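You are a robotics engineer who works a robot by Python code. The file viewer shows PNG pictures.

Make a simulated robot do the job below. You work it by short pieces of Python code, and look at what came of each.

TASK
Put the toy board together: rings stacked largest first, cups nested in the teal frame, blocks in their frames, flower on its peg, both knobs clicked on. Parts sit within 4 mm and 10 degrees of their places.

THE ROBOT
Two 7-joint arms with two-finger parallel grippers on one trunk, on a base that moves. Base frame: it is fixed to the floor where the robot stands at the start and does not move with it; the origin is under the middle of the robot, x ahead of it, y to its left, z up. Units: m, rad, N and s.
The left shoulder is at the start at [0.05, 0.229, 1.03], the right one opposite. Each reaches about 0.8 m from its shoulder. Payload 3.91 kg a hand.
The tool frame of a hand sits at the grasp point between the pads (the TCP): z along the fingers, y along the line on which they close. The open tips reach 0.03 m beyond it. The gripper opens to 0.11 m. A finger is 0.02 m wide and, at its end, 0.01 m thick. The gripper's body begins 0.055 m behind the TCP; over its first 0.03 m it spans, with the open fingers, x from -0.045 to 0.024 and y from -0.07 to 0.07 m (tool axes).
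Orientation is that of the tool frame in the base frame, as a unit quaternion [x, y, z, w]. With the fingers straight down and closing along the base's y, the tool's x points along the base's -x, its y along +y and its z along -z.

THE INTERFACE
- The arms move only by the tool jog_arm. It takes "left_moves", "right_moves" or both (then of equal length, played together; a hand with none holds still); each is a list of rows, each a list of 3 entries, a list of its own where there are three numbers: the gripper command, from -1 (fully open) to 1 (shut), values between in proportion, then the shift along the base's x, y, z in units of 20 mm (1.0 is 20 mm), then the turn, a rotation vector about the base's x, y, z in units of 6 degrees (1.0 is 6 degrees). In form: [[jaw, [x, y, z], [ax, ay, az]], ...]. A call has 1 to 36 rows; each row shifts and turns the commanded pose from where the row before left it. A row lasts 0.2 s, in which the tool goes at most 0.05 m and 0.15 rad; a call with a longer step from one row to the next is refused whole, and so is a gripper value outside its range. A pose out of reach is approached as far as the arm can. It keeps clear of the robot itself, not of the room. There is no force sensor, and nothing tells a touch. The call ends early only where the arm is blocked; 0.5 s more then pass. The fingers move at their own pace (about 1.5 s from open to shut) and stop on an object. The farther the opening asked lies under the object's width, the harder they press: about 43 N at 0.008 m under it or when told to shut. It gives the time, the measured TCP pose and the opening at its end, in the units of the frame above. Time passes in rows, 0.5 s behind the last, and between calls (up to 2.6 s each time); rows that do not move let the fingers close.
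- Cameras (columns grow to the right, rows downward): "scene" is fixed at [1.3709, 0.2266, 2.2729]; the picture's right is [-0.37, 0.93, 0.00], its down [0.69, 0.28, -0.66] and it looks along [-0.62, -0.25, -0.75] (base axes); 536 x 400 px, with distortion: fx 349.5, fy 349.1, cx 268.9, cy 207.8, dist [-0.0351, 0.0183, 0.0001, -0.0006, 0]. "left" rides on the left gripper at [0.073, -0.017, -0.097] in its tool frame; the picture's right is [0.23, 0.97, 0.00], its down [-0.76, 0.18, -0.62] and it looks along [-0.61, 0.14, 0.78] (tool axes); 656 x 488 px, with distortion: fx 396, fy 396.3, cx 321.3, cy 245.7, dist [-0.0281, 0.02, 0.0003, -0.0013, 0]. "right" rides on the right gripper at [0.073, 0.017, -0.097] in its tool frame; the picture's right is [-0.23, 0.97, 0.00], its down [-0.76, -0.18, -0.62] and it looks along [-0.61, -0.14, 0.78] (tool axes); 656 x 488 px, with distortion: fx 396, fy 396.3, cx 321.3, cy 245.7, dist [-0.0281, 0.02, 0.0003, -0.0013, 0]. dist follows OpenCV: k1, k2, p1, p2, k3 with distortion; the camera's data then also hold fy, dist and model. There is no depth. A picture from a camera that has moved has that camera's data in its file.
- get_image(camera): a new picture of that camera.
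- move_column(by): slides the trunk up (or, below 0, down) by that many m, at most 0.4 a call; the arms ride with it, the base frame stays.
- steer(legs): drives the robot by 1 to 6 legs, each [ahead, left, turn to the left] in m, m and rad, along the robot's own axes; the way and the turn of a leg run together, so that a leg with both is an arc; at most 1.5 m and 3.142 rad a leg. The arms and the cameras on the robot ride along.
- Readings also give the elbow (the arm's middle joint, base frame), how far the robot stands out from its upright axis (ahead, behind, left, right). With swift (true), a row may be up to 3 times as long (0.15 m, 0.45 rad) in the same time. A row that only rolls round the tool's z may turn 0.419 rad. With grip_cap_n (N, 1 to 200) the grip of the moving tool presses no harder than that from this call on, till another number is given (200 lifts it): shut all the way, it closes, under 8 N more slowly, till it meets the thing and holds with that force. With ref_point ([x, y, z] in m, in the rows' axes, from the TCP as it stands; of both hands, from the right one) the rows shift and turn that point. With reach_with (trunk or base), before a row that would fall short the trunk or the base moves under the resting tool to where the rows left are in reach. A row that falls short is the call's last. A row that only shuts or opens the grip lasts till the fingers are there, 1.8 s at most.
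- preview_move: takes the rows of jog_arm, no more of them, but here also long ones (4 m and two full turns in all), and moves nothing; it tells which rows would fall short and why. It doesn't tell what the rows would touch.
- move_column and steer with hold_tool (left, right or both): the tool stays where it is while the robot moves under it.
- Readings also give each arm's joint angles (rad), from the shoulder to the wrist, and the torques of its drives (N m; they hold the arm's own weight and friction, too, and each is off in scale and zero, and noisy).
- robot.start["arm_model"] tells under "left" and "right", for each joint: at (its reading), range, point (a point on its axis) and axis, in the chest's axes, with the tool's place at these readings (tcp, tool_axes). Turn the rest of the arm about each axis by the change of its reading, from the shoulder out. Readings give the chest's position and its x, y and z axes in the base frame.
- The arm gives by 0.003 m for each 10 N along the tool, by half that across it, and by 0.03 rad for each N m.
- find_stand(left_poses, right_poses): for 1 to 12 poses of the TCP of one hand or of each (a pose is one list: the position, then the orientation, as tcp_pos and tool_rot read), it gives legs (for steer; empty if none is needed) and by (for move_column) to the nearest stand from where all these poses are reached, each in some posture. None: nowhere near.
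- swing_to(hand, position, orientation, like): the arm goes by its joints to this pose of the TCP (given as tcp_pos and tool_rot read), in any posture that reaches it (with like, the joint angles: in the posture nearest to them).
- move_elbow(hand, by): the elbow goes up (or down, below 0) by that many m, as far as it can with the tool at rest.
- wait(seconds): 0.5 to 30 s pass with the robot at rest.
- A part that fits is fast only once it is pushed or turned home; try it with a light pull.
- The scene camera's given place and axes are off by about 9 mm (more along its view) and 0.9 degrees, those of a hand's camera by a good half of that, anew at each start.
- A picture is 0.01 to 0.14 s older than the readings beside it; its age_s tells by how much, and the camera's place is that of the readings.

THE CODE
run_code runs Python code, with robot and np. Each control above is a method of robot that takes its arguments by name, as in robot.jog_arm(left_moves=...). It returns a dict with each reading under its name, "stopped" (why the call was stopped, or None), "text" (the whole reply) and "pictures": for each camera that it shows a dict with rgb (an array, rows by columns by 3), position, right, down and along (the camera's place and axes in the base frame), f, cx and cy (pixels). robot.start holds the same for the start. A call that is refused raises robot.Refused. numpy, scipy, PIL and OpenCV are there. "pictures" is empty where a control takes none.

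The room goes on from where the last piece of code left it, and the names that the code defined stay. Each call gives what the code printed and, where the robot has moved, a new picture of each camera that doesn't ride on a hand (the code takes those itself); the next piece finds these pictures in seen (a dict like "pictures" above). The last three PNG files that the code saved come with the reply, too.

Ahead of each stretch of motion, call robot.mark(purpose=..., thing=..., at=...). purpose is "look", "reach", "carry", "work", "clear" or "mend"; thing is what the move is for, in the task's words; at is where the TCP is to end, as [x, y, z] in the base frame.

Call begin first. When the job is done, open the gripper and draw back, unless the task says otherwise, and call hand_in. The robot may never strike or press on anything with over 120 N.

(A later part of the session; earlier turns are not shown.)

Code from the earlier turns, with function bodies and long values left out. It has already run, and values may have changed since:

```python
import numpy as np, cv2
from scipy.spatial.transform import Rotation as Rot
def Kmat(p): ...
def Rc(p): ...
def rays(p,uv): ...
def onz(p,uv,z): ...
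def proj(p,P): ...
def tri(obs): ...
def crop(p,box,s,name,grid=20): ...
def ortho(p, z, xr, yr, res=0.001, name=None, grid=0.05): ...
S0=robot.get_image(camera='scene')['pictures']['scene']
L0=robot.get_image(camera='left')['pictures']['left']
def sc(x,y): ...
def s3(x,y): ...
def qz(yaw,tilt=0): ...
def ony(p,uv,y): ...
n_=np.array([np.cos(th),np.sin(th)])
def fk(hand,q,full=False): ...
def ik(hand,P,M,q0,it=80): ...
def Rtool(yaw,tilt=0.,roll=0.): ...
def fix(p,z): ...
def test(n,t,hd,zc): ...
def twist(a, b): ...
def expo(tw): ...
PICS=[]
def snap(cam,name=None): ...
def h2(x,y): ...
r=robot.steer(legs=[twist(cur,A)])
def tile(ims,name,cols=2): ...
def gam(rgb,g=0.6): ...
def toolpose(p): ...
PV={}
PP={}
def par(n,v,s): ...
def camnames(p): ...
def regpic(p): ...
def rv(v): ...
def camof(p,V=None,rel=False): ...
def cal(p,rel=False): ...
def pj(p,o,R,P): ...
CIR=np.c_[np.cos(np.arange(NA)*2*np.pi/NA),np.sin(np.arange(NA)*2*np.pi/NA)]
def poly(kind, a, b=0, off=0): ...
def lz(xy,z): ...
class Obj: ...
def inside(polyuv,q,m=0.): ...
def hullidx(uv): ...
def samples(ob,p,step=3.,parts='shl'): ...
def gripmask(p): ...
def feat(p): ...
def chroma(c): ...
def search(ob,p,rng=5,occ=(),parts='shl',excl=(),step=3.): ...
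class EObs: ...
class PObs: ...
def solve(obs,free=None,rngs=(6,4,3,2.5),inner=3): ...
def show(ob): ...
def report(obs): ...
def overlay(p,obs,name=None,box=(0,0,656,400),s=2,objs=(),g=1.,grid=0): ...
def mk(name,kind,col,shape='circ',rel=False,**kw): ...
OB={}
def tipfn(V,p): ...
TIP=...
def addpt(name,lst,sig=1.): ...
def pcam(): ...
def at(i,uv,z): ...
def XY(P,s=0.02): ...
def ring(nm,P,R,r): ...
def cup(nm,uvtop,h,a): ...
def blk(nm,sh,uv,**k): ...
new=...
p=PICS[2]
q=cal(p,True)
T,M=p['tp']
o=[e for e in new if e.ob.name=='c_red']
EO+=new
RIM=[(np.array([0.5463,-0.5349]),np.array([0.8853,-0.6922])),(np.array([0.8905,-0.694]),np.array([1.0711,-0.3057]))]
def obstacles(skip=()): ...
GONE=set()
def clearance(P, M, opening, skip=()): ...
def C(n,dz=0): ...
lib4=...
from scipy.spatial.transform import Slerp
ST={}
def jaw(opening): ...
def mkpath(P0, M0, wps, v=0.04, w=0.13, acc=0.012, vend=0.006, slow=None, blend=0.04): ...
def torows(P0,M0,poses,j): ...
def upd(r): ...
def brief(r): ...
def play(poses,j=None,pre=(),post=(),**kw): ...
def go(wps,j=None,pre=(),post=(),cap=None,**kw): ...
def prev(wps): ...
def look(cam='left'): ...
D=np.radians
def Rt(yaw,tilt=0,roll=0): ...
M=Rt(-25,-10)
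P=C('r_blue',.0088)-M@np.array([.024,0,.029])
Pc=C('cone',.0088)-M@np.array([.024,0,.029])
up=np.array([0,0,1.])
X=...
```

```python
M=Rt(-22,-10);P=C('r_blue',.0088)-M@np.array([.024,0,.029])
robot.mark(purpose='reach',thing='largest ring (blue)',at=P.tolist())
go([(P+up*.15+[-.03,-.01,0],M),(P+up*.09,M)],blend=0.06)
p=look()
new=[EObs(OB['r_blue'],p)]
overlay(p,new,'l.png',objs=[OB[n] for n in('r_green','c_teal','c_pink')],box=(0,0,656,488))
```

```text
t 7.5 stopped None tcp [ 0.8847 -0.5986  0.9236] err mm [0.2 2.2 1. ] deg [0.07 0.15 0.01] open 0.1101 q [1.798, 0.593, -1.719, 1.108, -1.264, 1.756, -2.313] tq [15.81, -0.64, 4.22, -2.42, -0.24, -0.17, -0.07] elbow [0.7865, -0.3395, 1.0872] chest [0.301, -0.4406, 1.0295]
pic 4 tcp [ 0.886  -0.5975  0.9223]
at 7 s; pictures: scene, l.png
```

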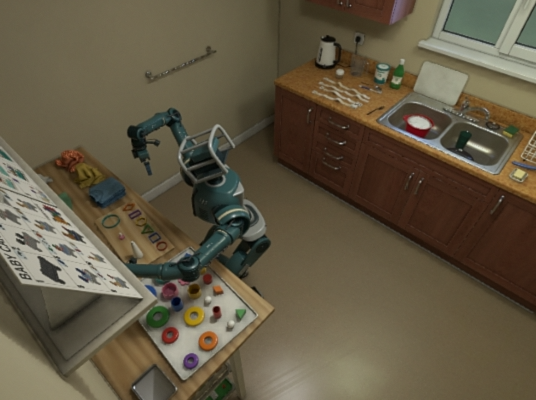

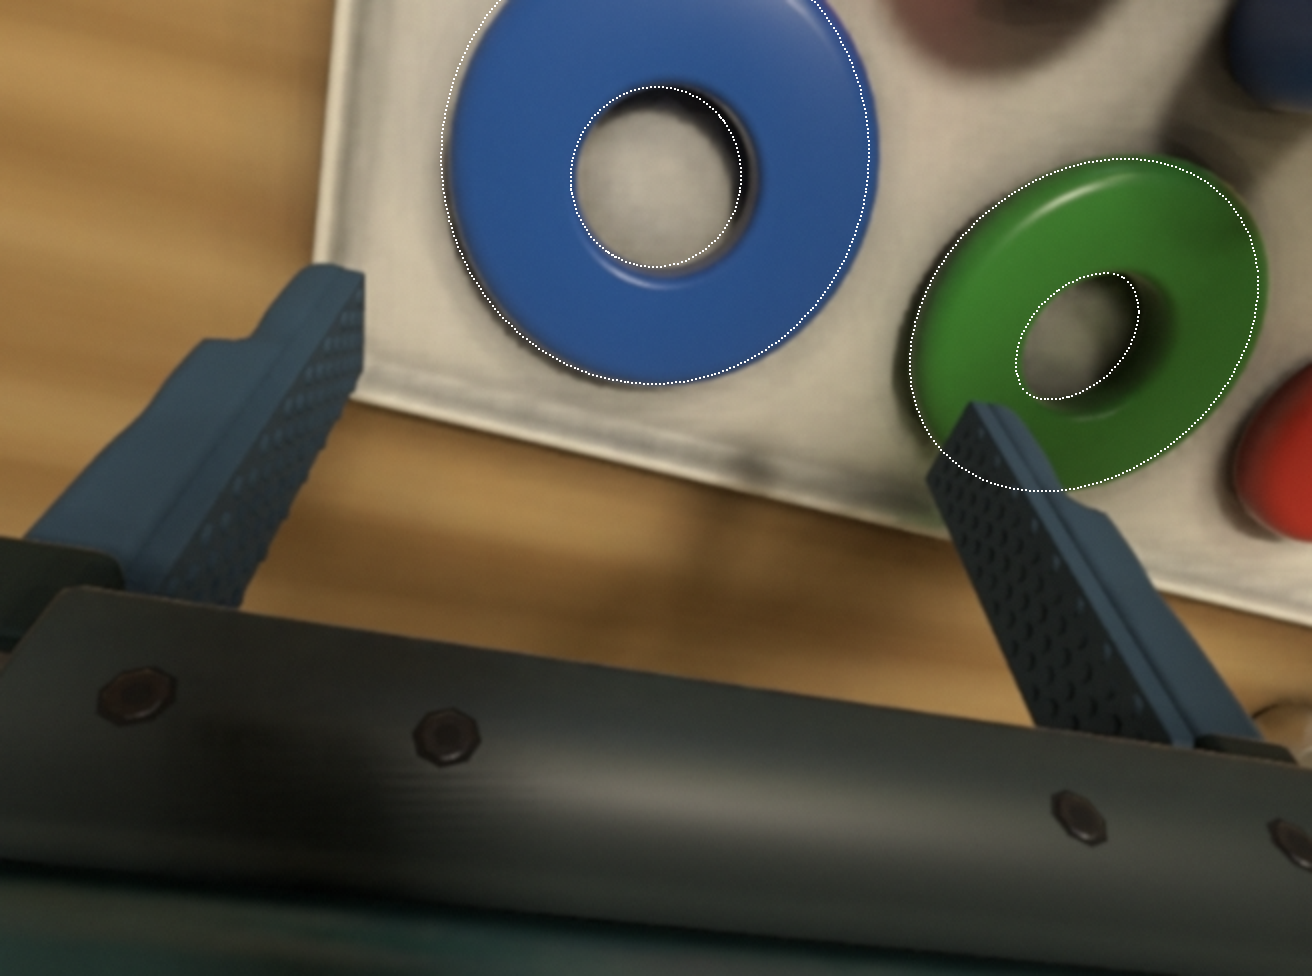

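```python
print(p['age_s'],p['position'])
p=look();print(p['age_s'],p['position'])
r=ST['r'];ch=np.array(r['chest position']);CA=np.array(r['chest axes'])
Pf,Mf=fk('left',r['left_joint angles']);print('fk',ch+CA@Pf,ch+CA.T@Pf,'cmd',ST['P'])
new=[EObs(OB['r_blue'],p,parts='s'),EObs(OB['r_green'],p,parts='s'),EObs(OB['r_red'],p,parts='s')]
for o in EO:
    if o.ob.kind=='ring' and o.p['id']<4: pass
solve(TIP+EO+new,rngs=(8,4,2.5,2));report(new);pcam()
for n in 'r_blue r_green r_red cone f_blue'.split():show(OB[n])
print(np.array([PV[n] for n in camnames(p)[6:12]])*1000)
overlay(p,new,'l.png',box=(200,0,656,280),s=3.5)
```

```text
0.038 [ 0.8291 -0.5928  1.0308]
pic 5 tcp [ 0.886  -0.5975  0.9223]
0.038 [ 0.8291 -0.5928  1.0308]
fk [0.5688 0.1014 0.9233] [ 0.8841 -0.6001  0.9233] cmd [ 0.8845 -0.6008  0.9226]
r_blue@5 n169 0.28 | r_green@5 n150 0.16 | r_red@5 n39 0.15
L [-5.1139 -0.8628  0.4609 -3.7889 -0.3007  0.8408] [0.2563 1.1124 1.4144 1.8375 1.3774 1.301 ]
R [-1.8995  2.4827  9.6134  0.2867 -7.9476 -2.9811] [0.301  1.1302 1.409  1.8006 1.7111 1.2334]
ztip 0.028901425688462597 0.009545804515747493 {'sM_0': np.float64(-0.7), 'sM_1': np.float64(1.9), 'sM_2': np.float64(0.4), 'sA_0': 0.0, 'sA_1': 0.0, 'sA_2': 0.0}
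r_blue    x=858.6(0.7) y=-588.0(0.5) z=797.8(1.8) h=20.1(1.2) R=56.3(0.2) r=23.1(0.6) c=13.1(1.7) ci=4.9(1.5)
r_green   x=922.0(0.8) y=-470.3(0.7) z=797.8(1.8) h=20.1(1.2) R=50.8(0.2) r=21.1(0.8) c=13.1(1.7) ci=4.9(1.5)
r_red     x=972.7(1.0) y=-376.1(0.9) z=797.8(1.8) h=20.1(1.2) R=36.4(0.2) r=14.8(1.0) c=13.1(1.7) ci=4.9(1.5)
cone      x=680.7(0.7) y=-743.2(0.4) z=812.7(1.9) r0=22.1(0.2) r1=9.0(0.5) r2=4.4(1.3) h=103.7(2.1) h2=116.0(2.6)
f_blue    x=556.5(0.5) y=-728.0(0.5) a=21.0(0.1) yaw=-26.6(0.4) z=812.7(1.9) h=11.4(0.3) w=3.5(0.1)
[ 0.0275 -0.5274 -0.1143 -0.2112 -0.0323  0.3328]
at 7 s; pictures: l.png
```

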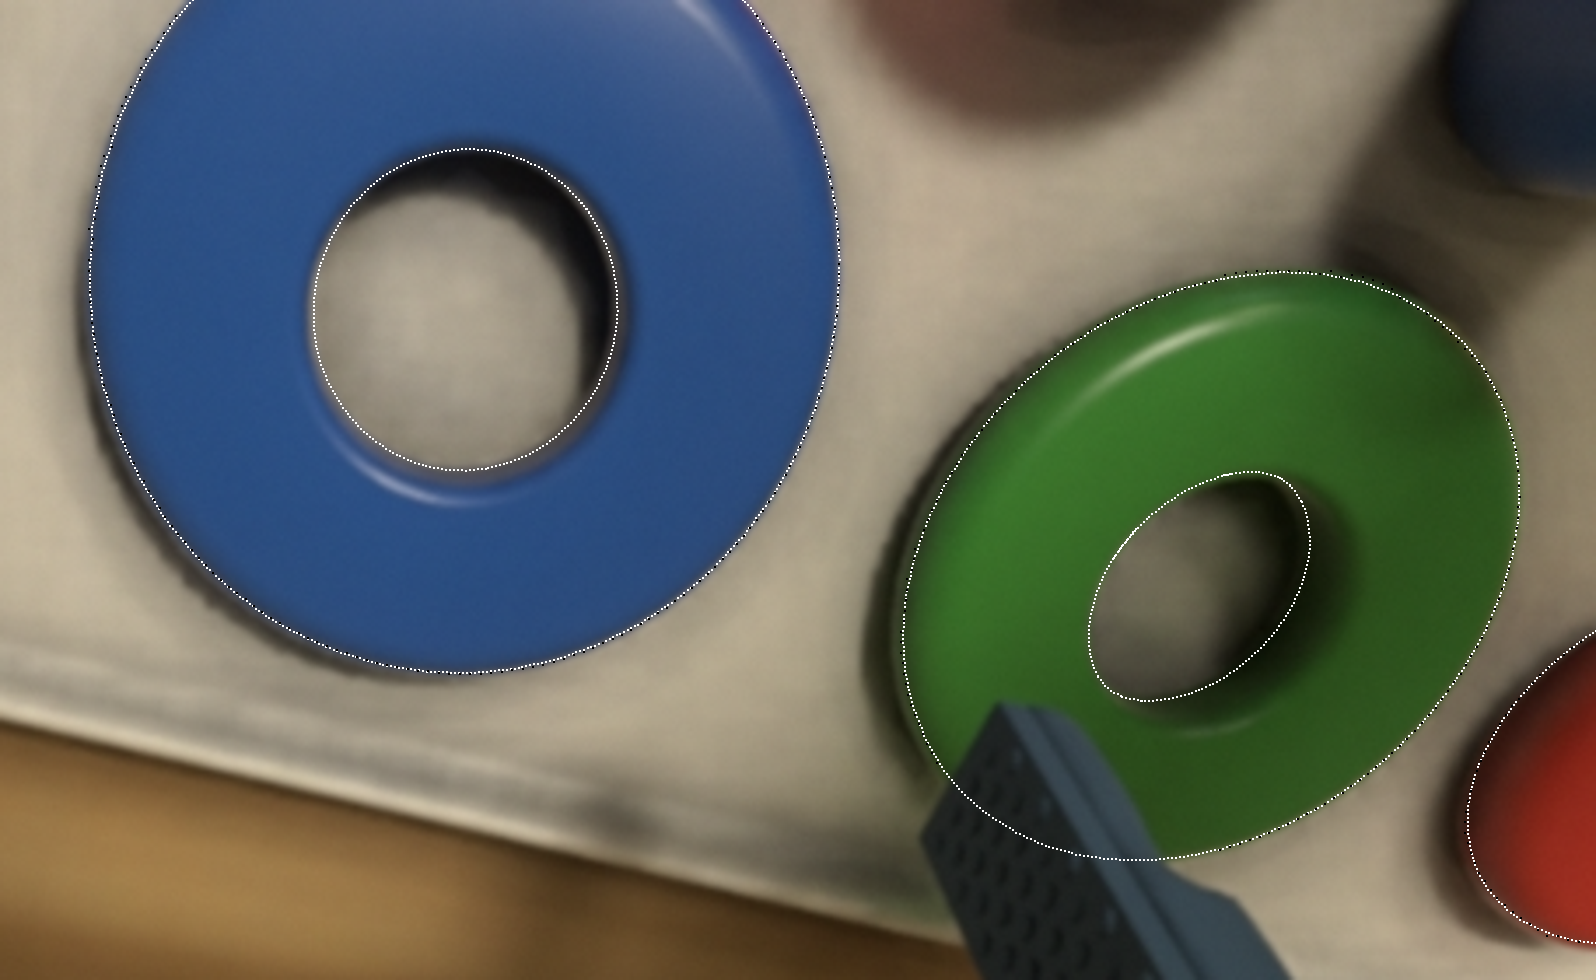

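```python
def regpic(p):
    for i,n in enumerate(camnames(p)):
        if n not in PV: par(n,0,[.005,.005,.008,.008,.008,.008, .0008,.0008,.0008,.0015,.0015,.0015, .002,.002,.002][i])
    if 'R_' not in p: p['R_']=Rc(p); p['tp']=toolpose(p)
for q in PICS:
    for i,n in enumerate(camnames(q)[6:12]): PP[n]=(0,.0008 if i<3 else .0015)
def truetool(p):
    d=np.array([PV[n] for n in camnames(p)]);T,M=p['tp'];T=T+d[6:9];M=rv(d[9:12])@M
    c=np.array([.3,-.5,0]);Q=rv([0,0,d[14]]);return c+Q@(T-c)+[d[12],d[13],0],Q@M
def off(p): return p['cmd'][0]-truetool(p)[0]     # add to a map point to get the point in commanded coordinates
EO+=new
solve(TIP+EO,rngs=(2,));pcam();show(OB['r_blue']);print(off(p))
def ringmid(n): return C(n,PV['rh']/2)
P=ringmid('r_blue')+off(p)-M@np.array([.0270,0,.0262]);print(P)
go([(P+up*.022,M)])
p=look();new=[EObs(OB['r_blue'],p,parts='s'),EObs(OB['r_green'],p,parts='s')];EO+=new
solve(TIP+EO,rngs=(6,3,2));report(new);pcam();show(OB['r_blue']);print('off',off(p))
T,Mt=truetool(p);print('ring in tool',Mt.T@(ringmid('r_blue')-T))
overlay(p,new,'l.png',box=(60,0,656,380),s=2.5)
```

```text
L [-5.0798 -0.9296  0.7325 -2.9582 -0.5275  1.3917] [0.3106 1.1438 1.4313 2.2209 1.7441 1.4811]
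R [-1.9471  2.3335  9.835   0.5211 -7.8518 -1.8373] [0.3591 1.1493 1.423  2.1566 2.1184 1.435 ]
ztip 0.029192669150313134 0.009541549886763319 {'sM_0': np.float64(-0.6), 'sM_1': np.float64(1.8), 'sM_2': np.float64(0.4), 'sA_0': 0.0, 'sA_1': 0.0, 'sA_2': 0.0}
r_blue    x=858.3(0.9) y=-588.3(0.7) z=797.8(2.0) h=19.6(1.2) R=56.3(0.2) r=22.9(0.7) c=12.6(1.7) ci=4.8(1.7)
[-0.0015 -0.0024  0.0004]
[ 0.8857 -0.6023  0.8291]
t 8.9 stopped None tcp [ 0.8848 -0.6023  0.8518] err mm [-0.9  0.   0.7] deg [0.07 0.15 0.01] open 0.1101 q [1.676, 0.597, -1.738, 1.126, -1.316, 1.632, -2.318] tq [16.55, 0.64, 4.13, -1.56, -0.15, -0.19, -0.07] elbow [0.7907, -0.3425, 1.0567] chest [0.301, -0.4406, 1.0295]
pic 6 tcp [ 0.8862 -0.6024  0.8513]
r_blue@6 n225 0.27 | r_green@6 n72 0.17
L [-5.0956 -1.1225  0.6689 -4.3685 -0.5052  1.6068] [0.2991 1.1286 1.427  1.9862 1.6643 1.4652]
R [-1.9251  2.2203  9.8258 -0.3512 -7.9204 -1.8912] [0.353  1.1414 1.4192 2.1049 2.0692 1.4085]
ztip 0.029177492501839805 0.009545882875602095 {'sM_0': np.float64(-0.7), 'sM_1': np.float64(1.5), 'sM_2': np.float64(0.3), 'sA_0': 0.0, 'sA_1': 0.0, 'sA_2': 0.0}
r_blue    x=858.1(0.7) y=-588.4(0.5) z=798.4(1.9) h=20.7(1.2) R=56.0(0.2) r=23.4(0.7) c=11.3(1.4) ci=5.2(1.6)
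off [-0.0009 -0.0001  0.0002]
ring in tool [0.0237 0.0021 0.0471]
at 9 s; pictures: scene, l.png
```

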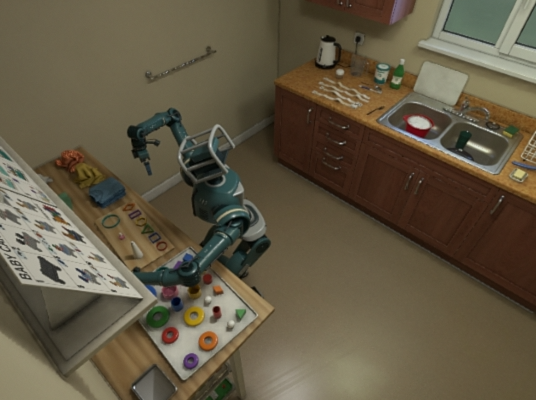

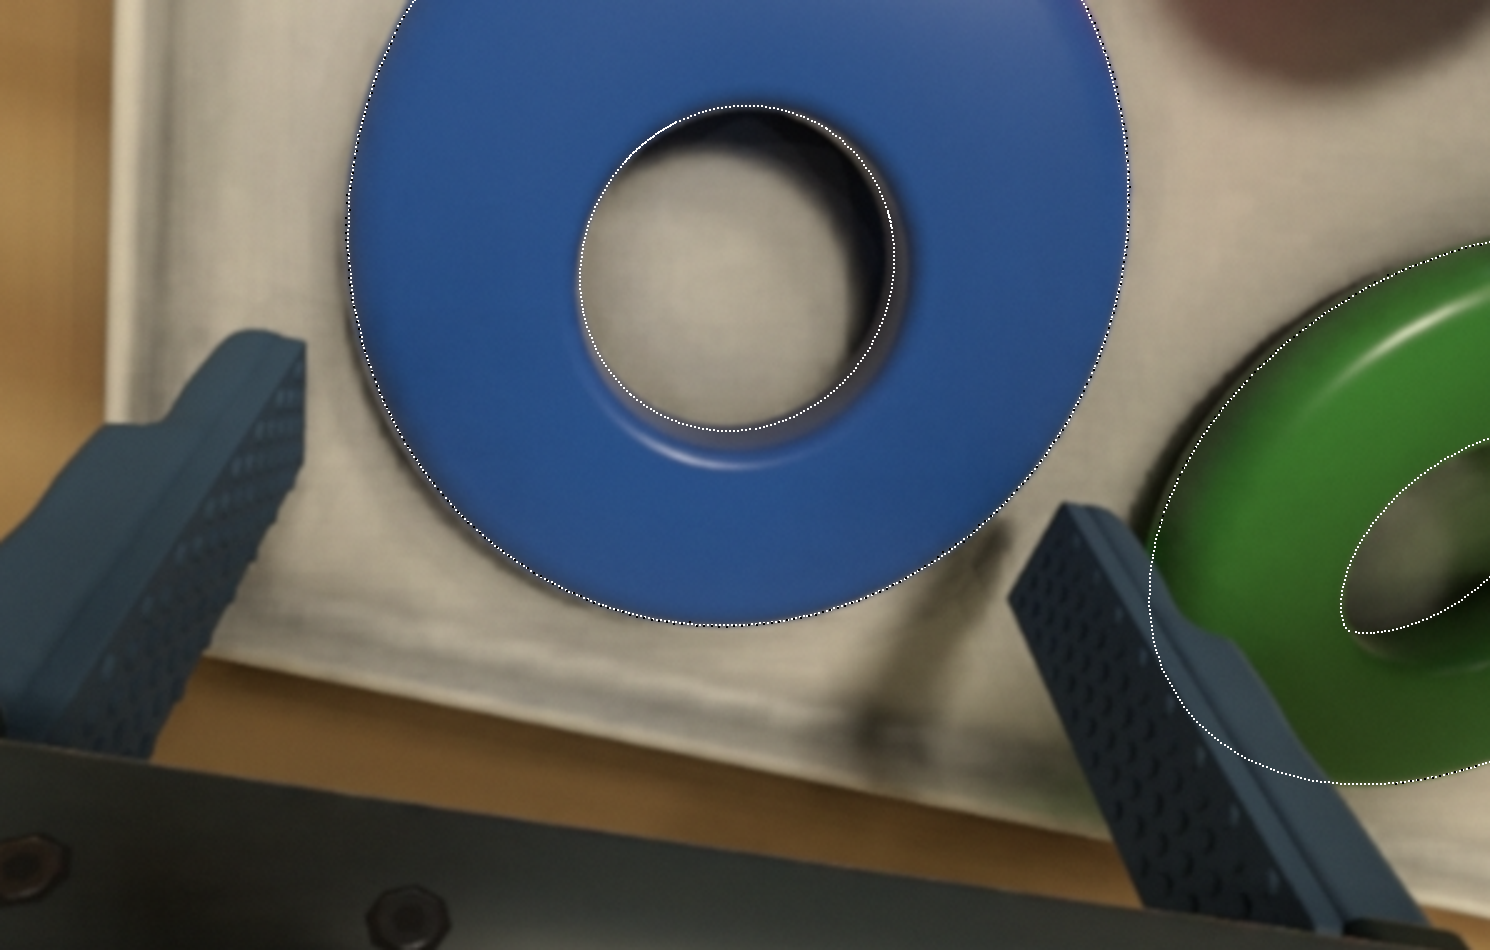

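```python
P=ringmid('r_blue')+off(p)*0.8-M@np.array([.0270,0,.028]);print(P)
go([(P+up*.012,M),(P,M)],v=0.008,w=0.05,vend=.004,blend=.005)
p=look();new=[EObs(OB['r_blue'],p,parts='s'),EObs(OB['r_green'],p,parts='s')];EO+=new
solve(TIP+EO,rngs=(6,3,2));report(new);pcam();show(OB['r_blue']);print('off',off(p))
T,Mt=truetool(p);print('ring in tool',Mt.T@(ringmid('r_blue')-T))
overlay(p,new,'l.png',box=(60,0,656,380),s=2.5)
```

```text
[ 0.8865 -0.6002  0.8318]
t 9.8 stopped None tcp [ 0.8864 -0.6011  0.8361] err mm [-0.1 -0.9  4.3] deg [0.07 0.15 0.01] open 0.1101 q [1.648, 0.602, -1.744, 1.133, -1.33, 1.6, -2.321] tq [15.03, 1.16, 3.61, -1.64, -0.24, -0.16, -0.12] elbow [0.7921, -0.3407, 1.0462] chest [0.3007, -0.4406, 1.0296]
pic 7 tcp [ 0.8866 -0.6003  0.8353]
r_blue@7 n228 0.29 | r_green@7 n62 0.12
L [-5.1666 -1.3051  0.6736 -5.4551 -0.1176  1.7942] [0.2925 1.1216 1.4246 1.8536 1.6186 1.4578]
R [-1.9557  2.1476  9.8575 -0.71   -7.7185 -1.7638] [0.3501 1.1377 1.4173 2.0828 2.0451 1.3982]
ztip 0.029213988127873736 0.009548171028312612 {'sM_0': np.float64(-0.7), 'sM_1': np.float64(1.4), 'sM_2': np.float64(0.2), 'sA_0': 0.0, 'sA_1': 0.0, 'sA_2': 0.0}
r_blue    x=858.0(0.6) y=-588.5(0.5) z=798.5(1.8) h=21.7(1.1) R=56.0(0.2) r=23.4(0.7) c=12.0(1.3) ci=6.0(1.6)
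off [-0.0002 -0.0001 -0.0028]
ring in tool [0.0261 0.0001 0.0303]
at 10 s; pictures: scene, l.png
```

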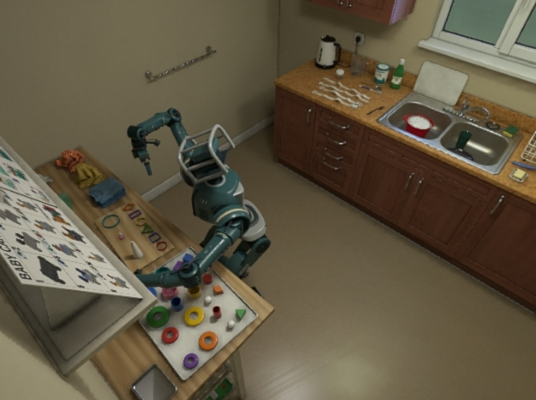

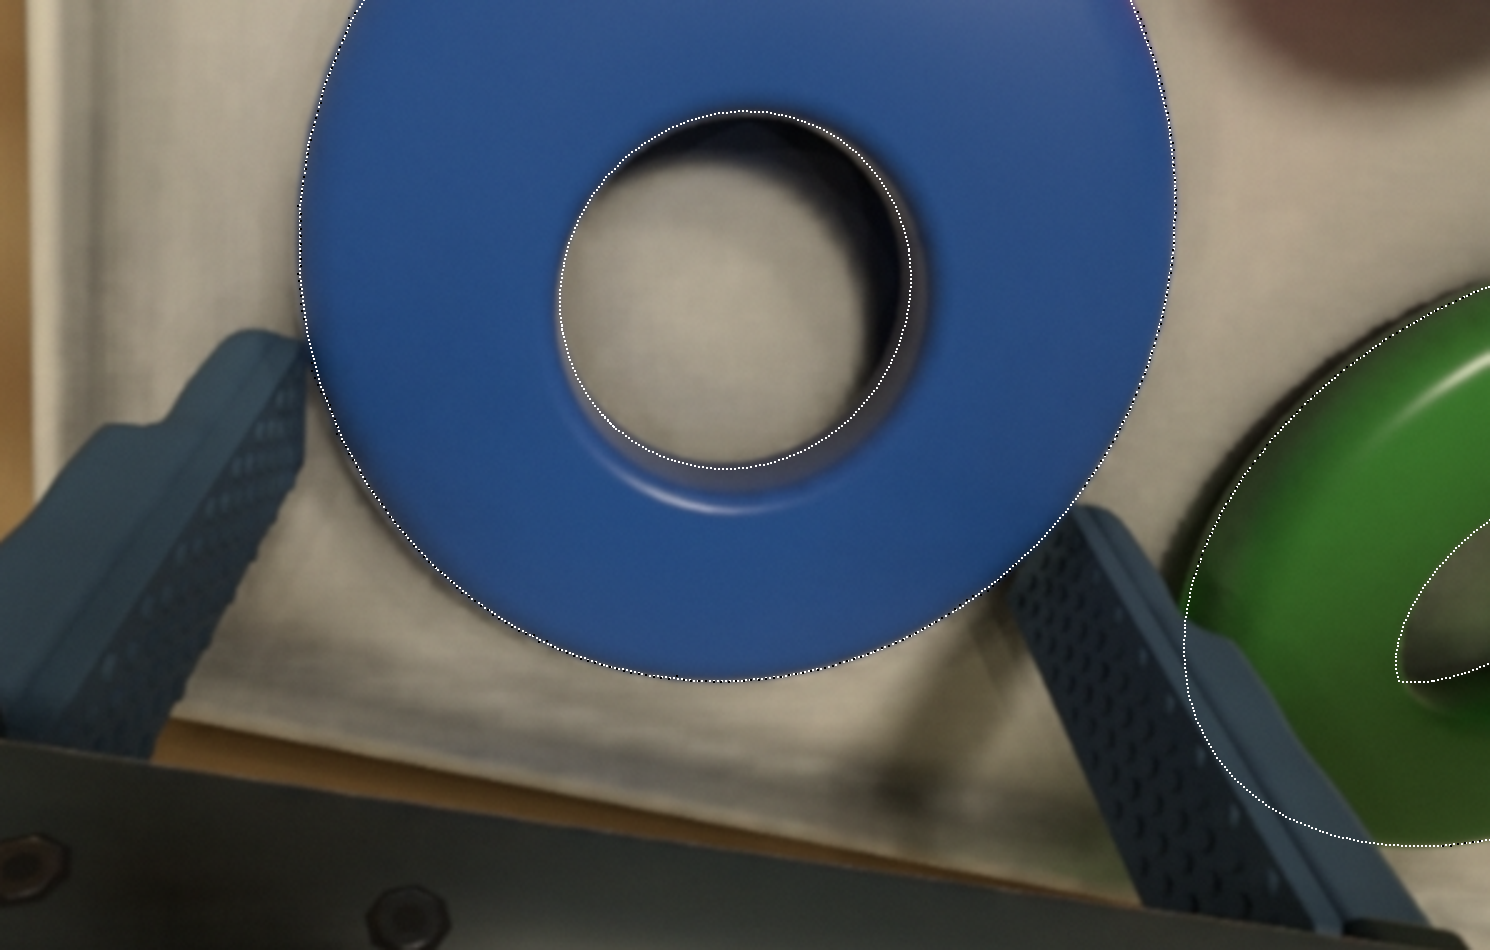

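```python
p2=look()
def fkw(r):
    Pf,Mf=fk('left',r['left_joint angles']);return np.array(r['chest position'])+np.array(r['chest axes']).T@Pf
print(fkw(ST['r']),ST['P'])
tile([crop(gam(p2['rgb'],.7),(140,110,240,210),7,None,10),crop(gam(p2['rgb'],.7),(420,180,520,280),7,None,10),
crop(gam(PICS[6]['rgb'],.7),(140,110,240,210),7,None,10),crop(gam(PICS[6]['rgb'],.7),(420,180,520,280),7,None,10)],'o.png')
# finger shadow: compare its shift with the hand's descent
```

```text
pic 8 tcp [ 0.8866 -0.6003  0.8353]
[ 0.8853 -0.6023  0.8353] [ 0.8865 -0.6002  0.8318]
at 10 s; pictures: o.png
```

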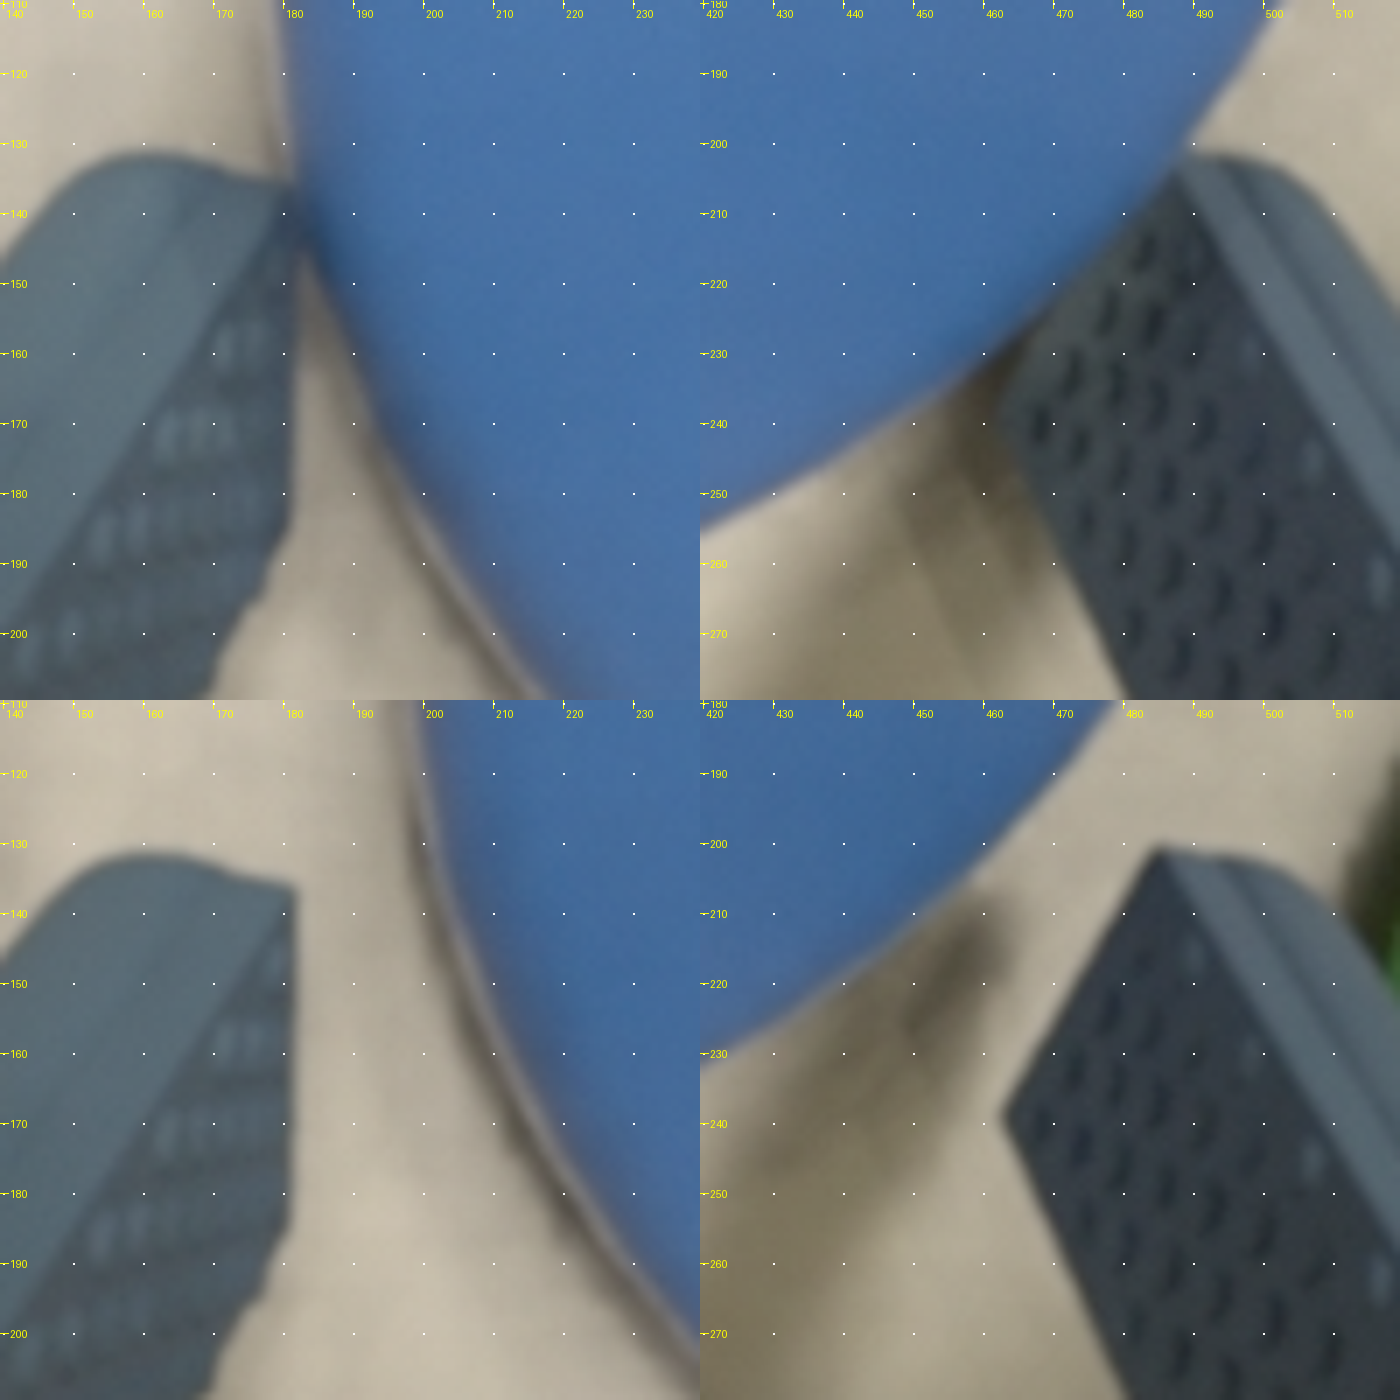

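```python
play([(ST['P']+up*.004,M)],post=[1],grip_cap_n=25)
p=look();pg=p
robot.mark(purpose='carry',thing='largest ring (blue)',at=(C('cone',.009)-M@np.array([.027,0,.028])).tolist())
go([(ST['P']+up*.03,M)],v=0.012)
p=look()
tile([crop(pg,(60,0,656,380),1.5,None,0),crop(p,(60,0,656,380),1.5,None,0)],'l.png')
```

```text
t 10.8 stopped None tcp [ 0.888  -0.6006  0.8378] err mm [ 1.5 -0.4  2. ] deg [0.07 0.15 0.01] open 0.1025 q [1.649, 0.6, -1.742, 1.126, -1.328, 1.606, -2.325] tq [16.6, -0.14, 4.25, -1.91, -0.14, -0.08, -0.12] elbow [0.7936, -0.3427, 1.0495] chest [0.301, -0.4407, 1.0295]
pic 9 tcp [ 0.8868 -0.6002  0.8373]
t 11.8 stopped None tcp [ 0.8883 -0.6003  0.8675] err mm [ 1.8 -0.1  1.7] deg [0.07 0.15 0.01] open 0.1025 q [1.73, 0.595, -1.775, 1.119, -1.274, 1.648, -2.328] tq [17.0, -0.91, 4.33, -2.73, -0.1, -0.06, -0.13] elbow [0.7894, -0.3432, 1.0631] chest [0.3024, -0.4394, 1.0261]
pic 10 tcp [ 0.888  -0.6003  0.8672]
at 12 s; pictures: scene, l.png
```

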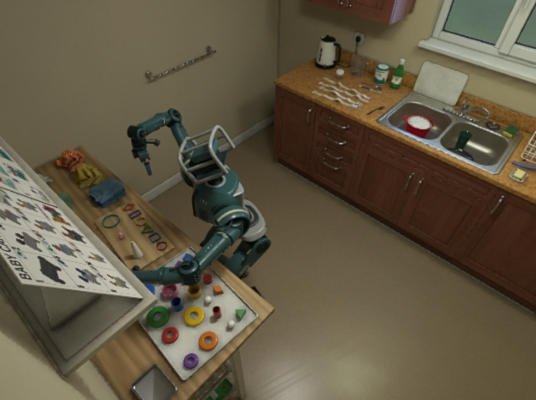

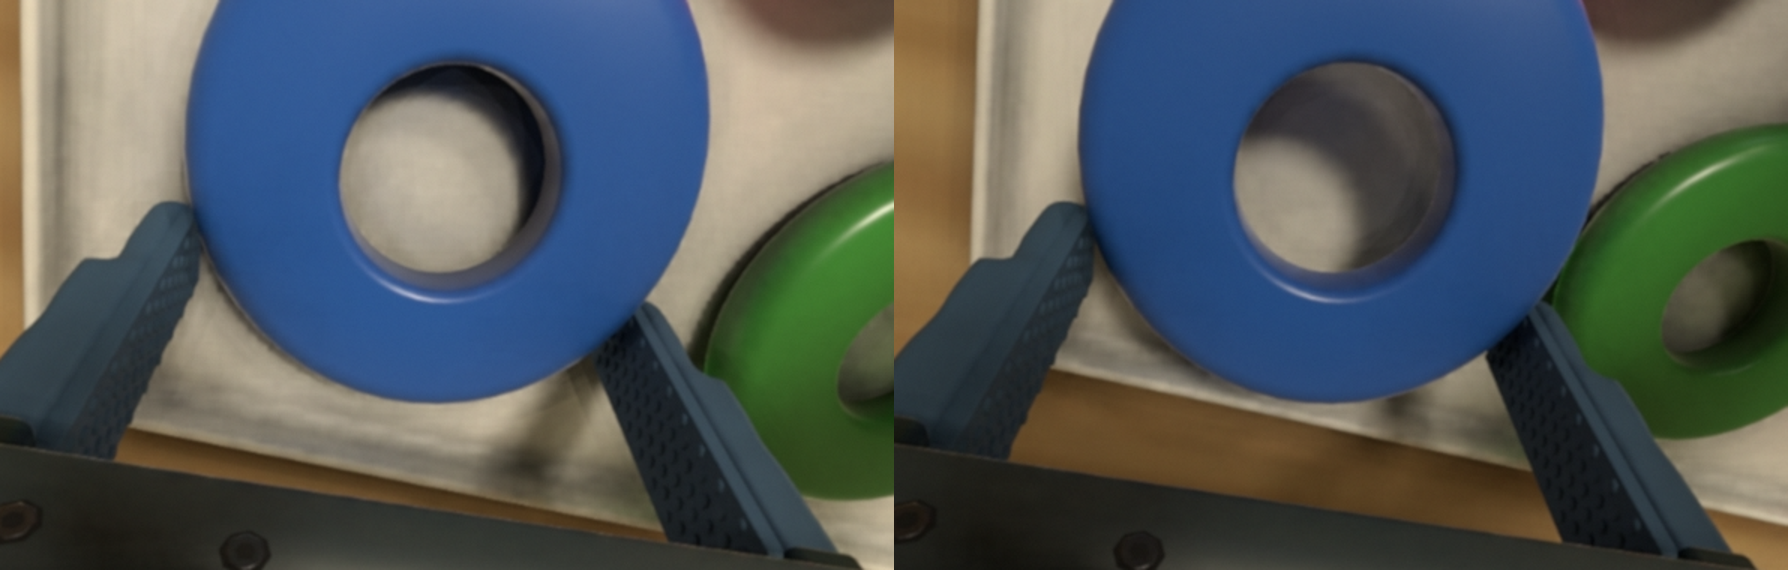

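```python
def held(name,src,p,init=None,tilt=0.05,**kw):
    # copy of an object, posed in the hand's frame
    ob=OB[src];v=ob.vals();T,Mt=truetool(p) if init is None else init;F=Mt@np.diag([-1,1,-1.])
    t=F.T@(np.array([v['x'],v['y'],v['z']])-T);Rr=F.T@rv([0,0,v.get('yaw',0)])
    zax=Rr[:,2];ax=np.cross([0,0,1],zax);rvec=ax/max(np.linalg.norm(ax),1e-9)*np.arccos(np.clip(zax[2],-1,1));Rz=rv(rvec).T@Rr
    names=dict(ob.names)
    for k,val,s in (('x',t[0],.005),('y',t[1],.005),('z',t[2],.001),('rx',rvec[0],tilt),('ry',rvec[1],tilt),('yaw',np.arctan2(Rz[1,0],Rz[0,0]),.2 if 'yaw' in names else 0)):
        names[k]=par(name+'.'+k,val,s)
    o=Obj(name,ob.kind,names,ob.col,ob.shape,True);OB[name]=o
    if hasattr(ob,'fn'):o.fn=ob.fn
    return o
def hpose(o):
    # part's base point and rotation in the tool frame
    v=o.vals();Fm=np.diag([-1,1,-1.]);return Fm@np.array([v['x'],v['y'],v['z']]),Fm@rv([v['rx'],v['ry'],0])@rv([0,0,v['yaw']])
H=held('h_blue','r_blue',pg);show(H)
ho=[EObs(H,p,parts='s')]
solve(ho,free=lambda n:n.startswith('h_blue'),rngs=(8,4,2));show(H);report(ho)
GONE.add('r_blue')
b,Rb=hpose(H);print(b,'axis in world',M@Rb[:,2])
Pc=C('cone')-M@b
print(Pc)
go([(np.r_[ST['P'][:2],Pc[2]+.145],M),(Pc+up*.132,M)],v=0.035,blend=0.08)
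p=look()
new=[EObs(OB['cone'],p,occ=[])];ho=[EObs(H,p,parts='s')]
overlay(p,new+ho,'l.png',box=(0,0,656,380),s=2.2,objs=[OB['peg']])
```

```text
h_blue    x=-23.7(0.0) y=0.1(0.0) z=-43.7(0.0) h=21.7(1.1) R=56.0(0.2) r=23.4(0.7) c=12.0(1.3) ci=6.0(1.6) rx=0.1(0.0) ry=-10.2(0.0) yaw=22.0(0.0)
h_blue    x=-25.0(0.3) y=1.1(0.1) z=-42.2(0.2) h=21.7(1.1) R=56.0(0.2) r=23.4(0.7) c=12.0(1.3) ci=6.0(1.6) rx=0.2(0.8) ry=-9.2(1.0) yaw=22.0(0.0)
h_blue@10 n213 0.29
[0.025  0.0011 0.0422] axis in world [ 0.0108 -0.0083  0.9999]
[ 0.7097 -0.7565  0.8505]
t 14.8 stopped None tcp [ 0.7111 -0.7566  0.9818] err mm [ 1.4 -0.1 -0.7] deg [0.07 0.15 0.01] open 0.1025 q [1.885, 0.106, -1.644, 0.976, -1.121, 1.778, -1.929] tq [16.68, 2.2, 3.5, -2.7, -0.12, -0.19, -0.14] elbow [0.7252, -0.4738, 1.1225] chest [0.3025, -0.4394, 1.0266]
pic 11 tcp [ 0.7108 -0.7553  0.9818]
at 15 s; pictures: scene, l.png
```

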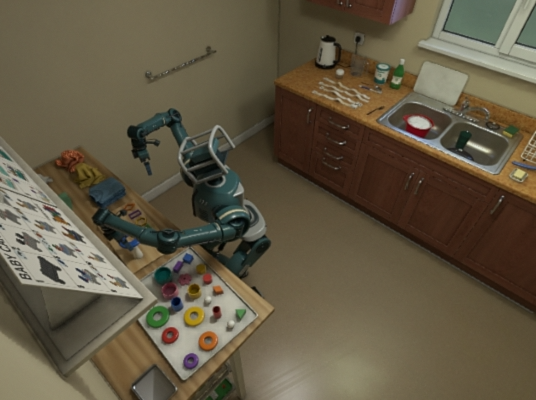

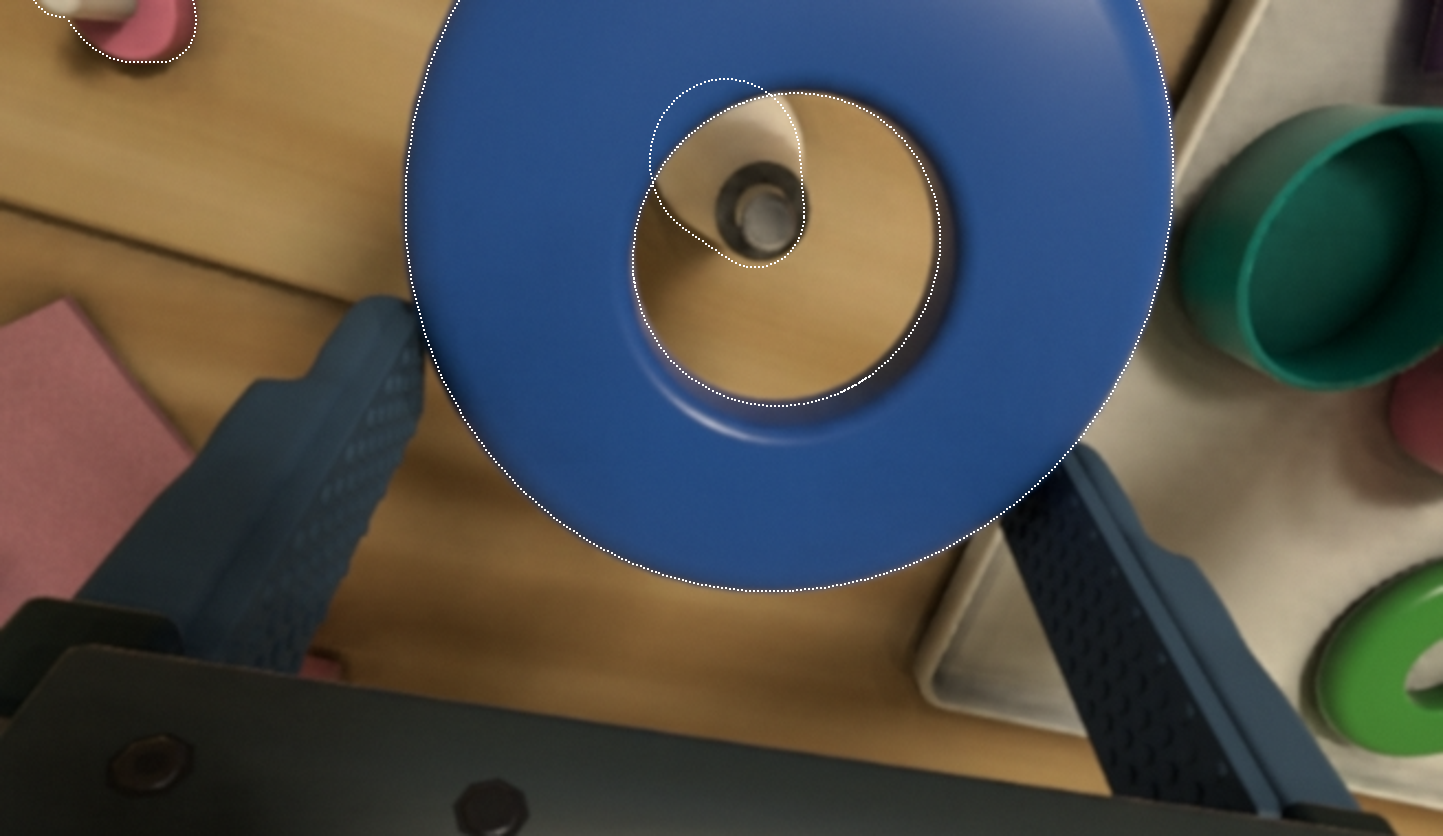

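```python
_gm=gripmask
def gripmask(p):
    m=_gm(p)
    return m|p['xm'] if p.get('xm') is not None and not CUR.get('rel') else m
CUR={}
def _upd(s,rng):
    CUR['rel']=s.ob.rel or s.kw.get('nomask');kw={k:v for k,v in s.kw.items() if k!='nomask'};s.E=search(s.ob,s.p,rng,**kw)
EObs.update=_upd
def objmask(ob,p,grow=3):
    o,R=camof(p,None,ob.rel);L,sil,hole,_=ob.geo(None,p);m=np.zeros((488,656),np.uint8)
    for g in sil:
        uv=pj(p,o,R,np.vstack([L[i] for i in g]));cv2.fillConvexPoly(m,np.round(uv[hullidx(uv)]).astype(np.int32),1)
    if hole:
        h=np.ones_like(m)
        for i in hole:
            t=np.zeros_like(m);cv2.fillPoly(t,[np.round(pj(p,o,R,L[i])).astype(np.int32)],1);h&=t
        m&=1-h
    return cv2.dilate(m,np.ones((2*grow+1,2*grow+1),np.uint8))>0
ct=Obj('conetop','custom',dict(OB['cone'].names),None)
ct.fn=lambda v:([lz(CIR*v['r1'],v['h']),lz(CIR*v['r2'],v['h2'])],[],[],[0,1])
p['xm']=objmask(H,p)
new=[EObs(OB['cone'],p),EObs(ct,p),EObs(OB['peg'],p)]
EO+=new
solve(TIP+EO,rngs=(4,2.5,2));report(new);pcam();show(OB['cone']);print('off',off(p))
overlay(p,new,'r.png',box=(270,20,420,170),s=6)
Pc=C('cone')+off(p)-M@b;print(Pc)
go([(Pc+up*.055,M)],v=0.02)
p=look()
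ho=[EObs(H,p,parts='s')]
overlay(p,ho,'l.png',box=(0,0,656,380),s=2.2,objs=[OB['cone'],ct])
```

```text
cone@11 n47 0.10 | conetop@11 n71 0.10 | peg@11 n31 0.12
L [-5.103  -1.2292  0.5527 -5.5671 -0.5337  1.806 ] [0.2575 1.1036 1.4051 1.5615 1.3965 1.3907]
R [-2.0496  2.2383  9.72   -0.7601 -7.1522 -1.5274] [0.3445 1.1207 1.3985 1.9863 2.0061 1.3858]
ztip 0.029065869223880526 0.009550005057132833 {'sM_0': np.float64(-0.7), 'sM_1': np.float64(1.4), 'sM_2': np.float64(0.4), 'sA_0': 0.0, 'sA_1': 0.0, 'sA_2': 0.0}
cone      x=679.9(0.6) y=-743.1(0.4) z=814.0(1.8) r0=21.9(0.1) r1=8.9(0.1) r2=4.6(0.1) h=102.6(1.1) h2=115.8(1.0)
off [-0.0015 -0.0004  0.0009]
[ 0.7076 -0.7565  0.8521]
t 16.3 stopped None tcp [ 0.7059 -0.7587  0.9083] err mm [-1.7 -2.2  1.2] deg [0.07 0.15 0.01] open 0.1025 q [1.785, 0.136, -1.714, 1.082, -1.162, 1.63, -1.901] tq [17.44, 1.47, 4.61, -3.13, -0.09, -0.08, -0.1] elbow [0.7364, -0.4714, 1.0936] chest [0.3023, -0.439, 1.0259]
pic 12 tcp [ 0.7067 -0.7585  0.9082]
at 16 s; pictures: scene, r.png, l.png
```

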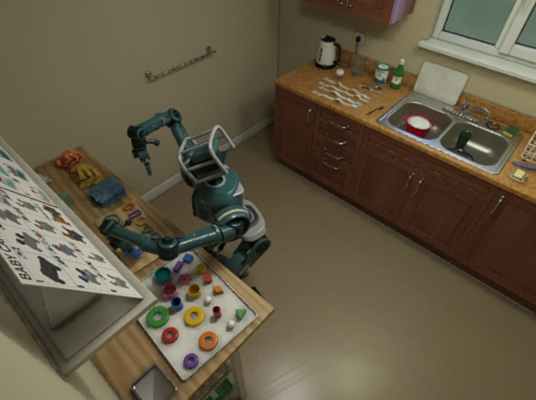

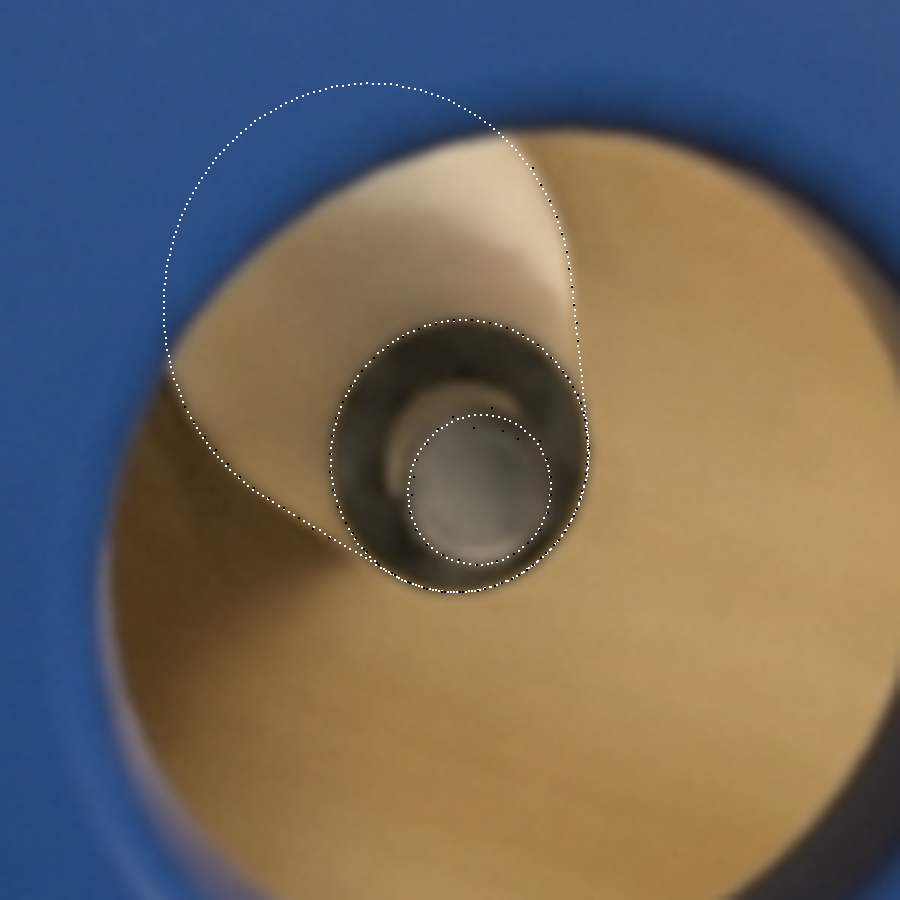

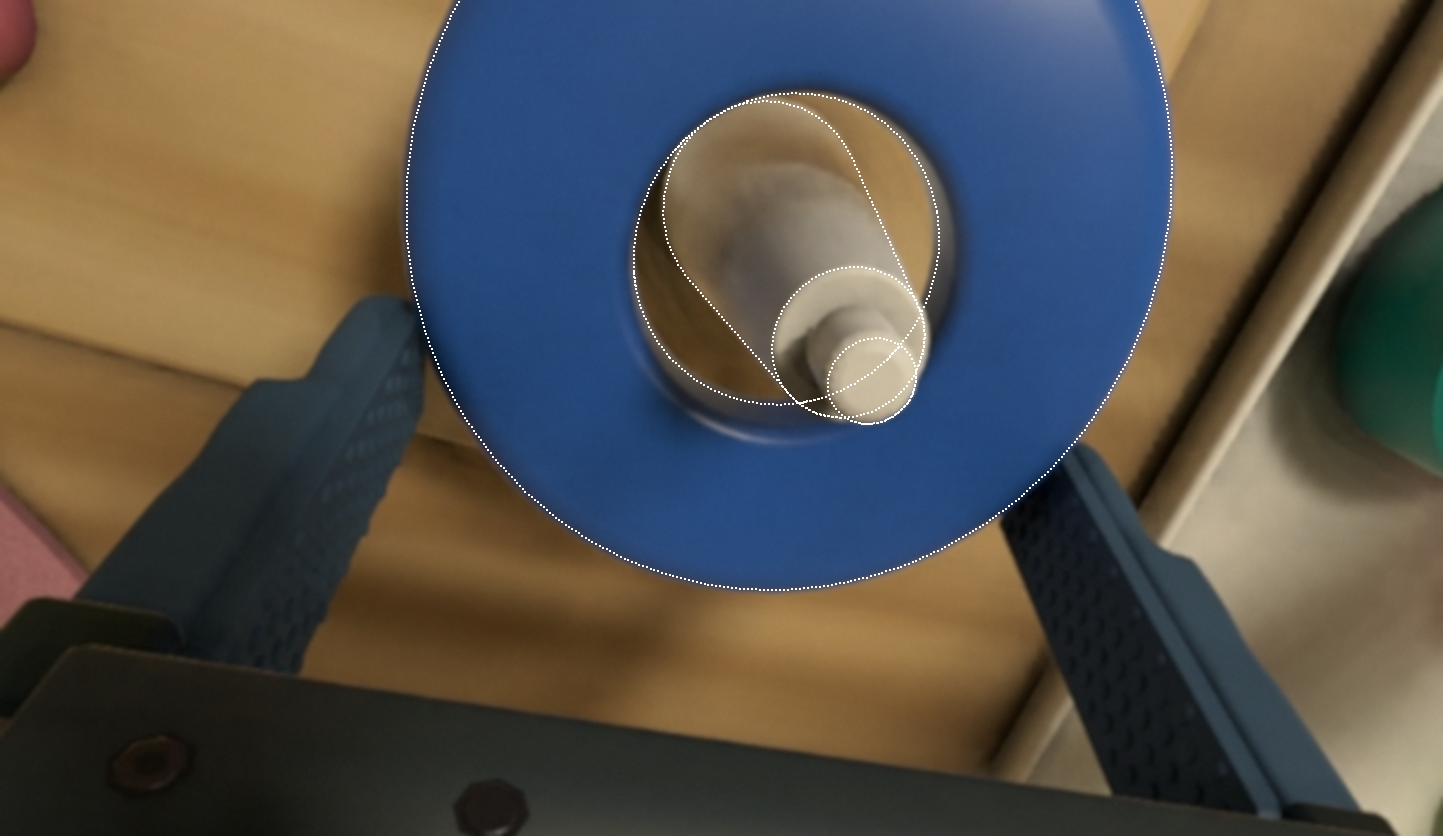

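```python
p['xm']=None
new=[EObs(ct,p)];EO+=new
solve(TIP+EO,rngs=(4,2));solve(ho,free=lambda n:n.startswith('h_blue'),rngs=(4,2));show(H);show(OB['cone']);print('off',off(p))
b,Rb=hpose(H)
Pc=C('cone')+off(p)-M@b;Pc[2]=0.8485;print(Pc)
go([(Pc+up*.03,M),(Pc,M)],v=0.014,vend=.004,blend=.01,slow=(.01,.005))
p=look()
ho=[EObs(H,p,parts='s')];solve(ho,free=lambda n:n.startswith('h_blue'),rngs=(4,2));show(H)
overlay(p,ho,'l.png',box=(0,0,656,488),s=2,objs=[OB['cone'],ct])
```

```text
h_blue    x=-25.1(0.2) y=1.1(0.1) z=-41.4(0.2) h=21.2(1.0) R=56.0(0.2) r=23.4(0.6) c=11.3(1.2) ci=5.7(1.6) rx=-0.7(0.7) ry=-9.2(0.9) yaw=22.0(0.0)
cone      x=679.4(0.6) y=-743.2(0.4) z=814.6(1.8) r0=21.9(0.1) r1=8.9(0.1) r2=4.7(0.1) h=104.3(0.9) h2=115.6(0.9)
off [ 0.0007  0.0018 -0.0003]
[ 0.7093 -0.7543  0.8485]
t 18.2 stopped None tcp [ 0.7107 -0.7569  0.8486] err mm [ 1.4 -2.6  0.1] deg [0.07 0.15 0.01] open 0.1025 q [1.691, 0.15, -1.752, 1.112, -1.223, 1.536, -1.904] tq [16.99, 0.97, 4.41, -2.8, -0.08, -0.15, -0.14] elbow [0.7383, -0.4689, 1.061] chest [0.3023, -0.439, 1.0259]
pic 13 tcp [ 0.7115 -0.756   0.8486]
h_blue    x=-25.6(0.3) y=1.0(0.1) z=-41.7(0.2) h=21.2(1.0) R=56.0(0.2) r=23.4(0.6) c=11.3(1.2) ci=5.7(1.6) rx=0.0(0.8) ry=-11.6(1.1) yaw=22.0(0.0)
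at 18 s; pictures: scene, l.png
```

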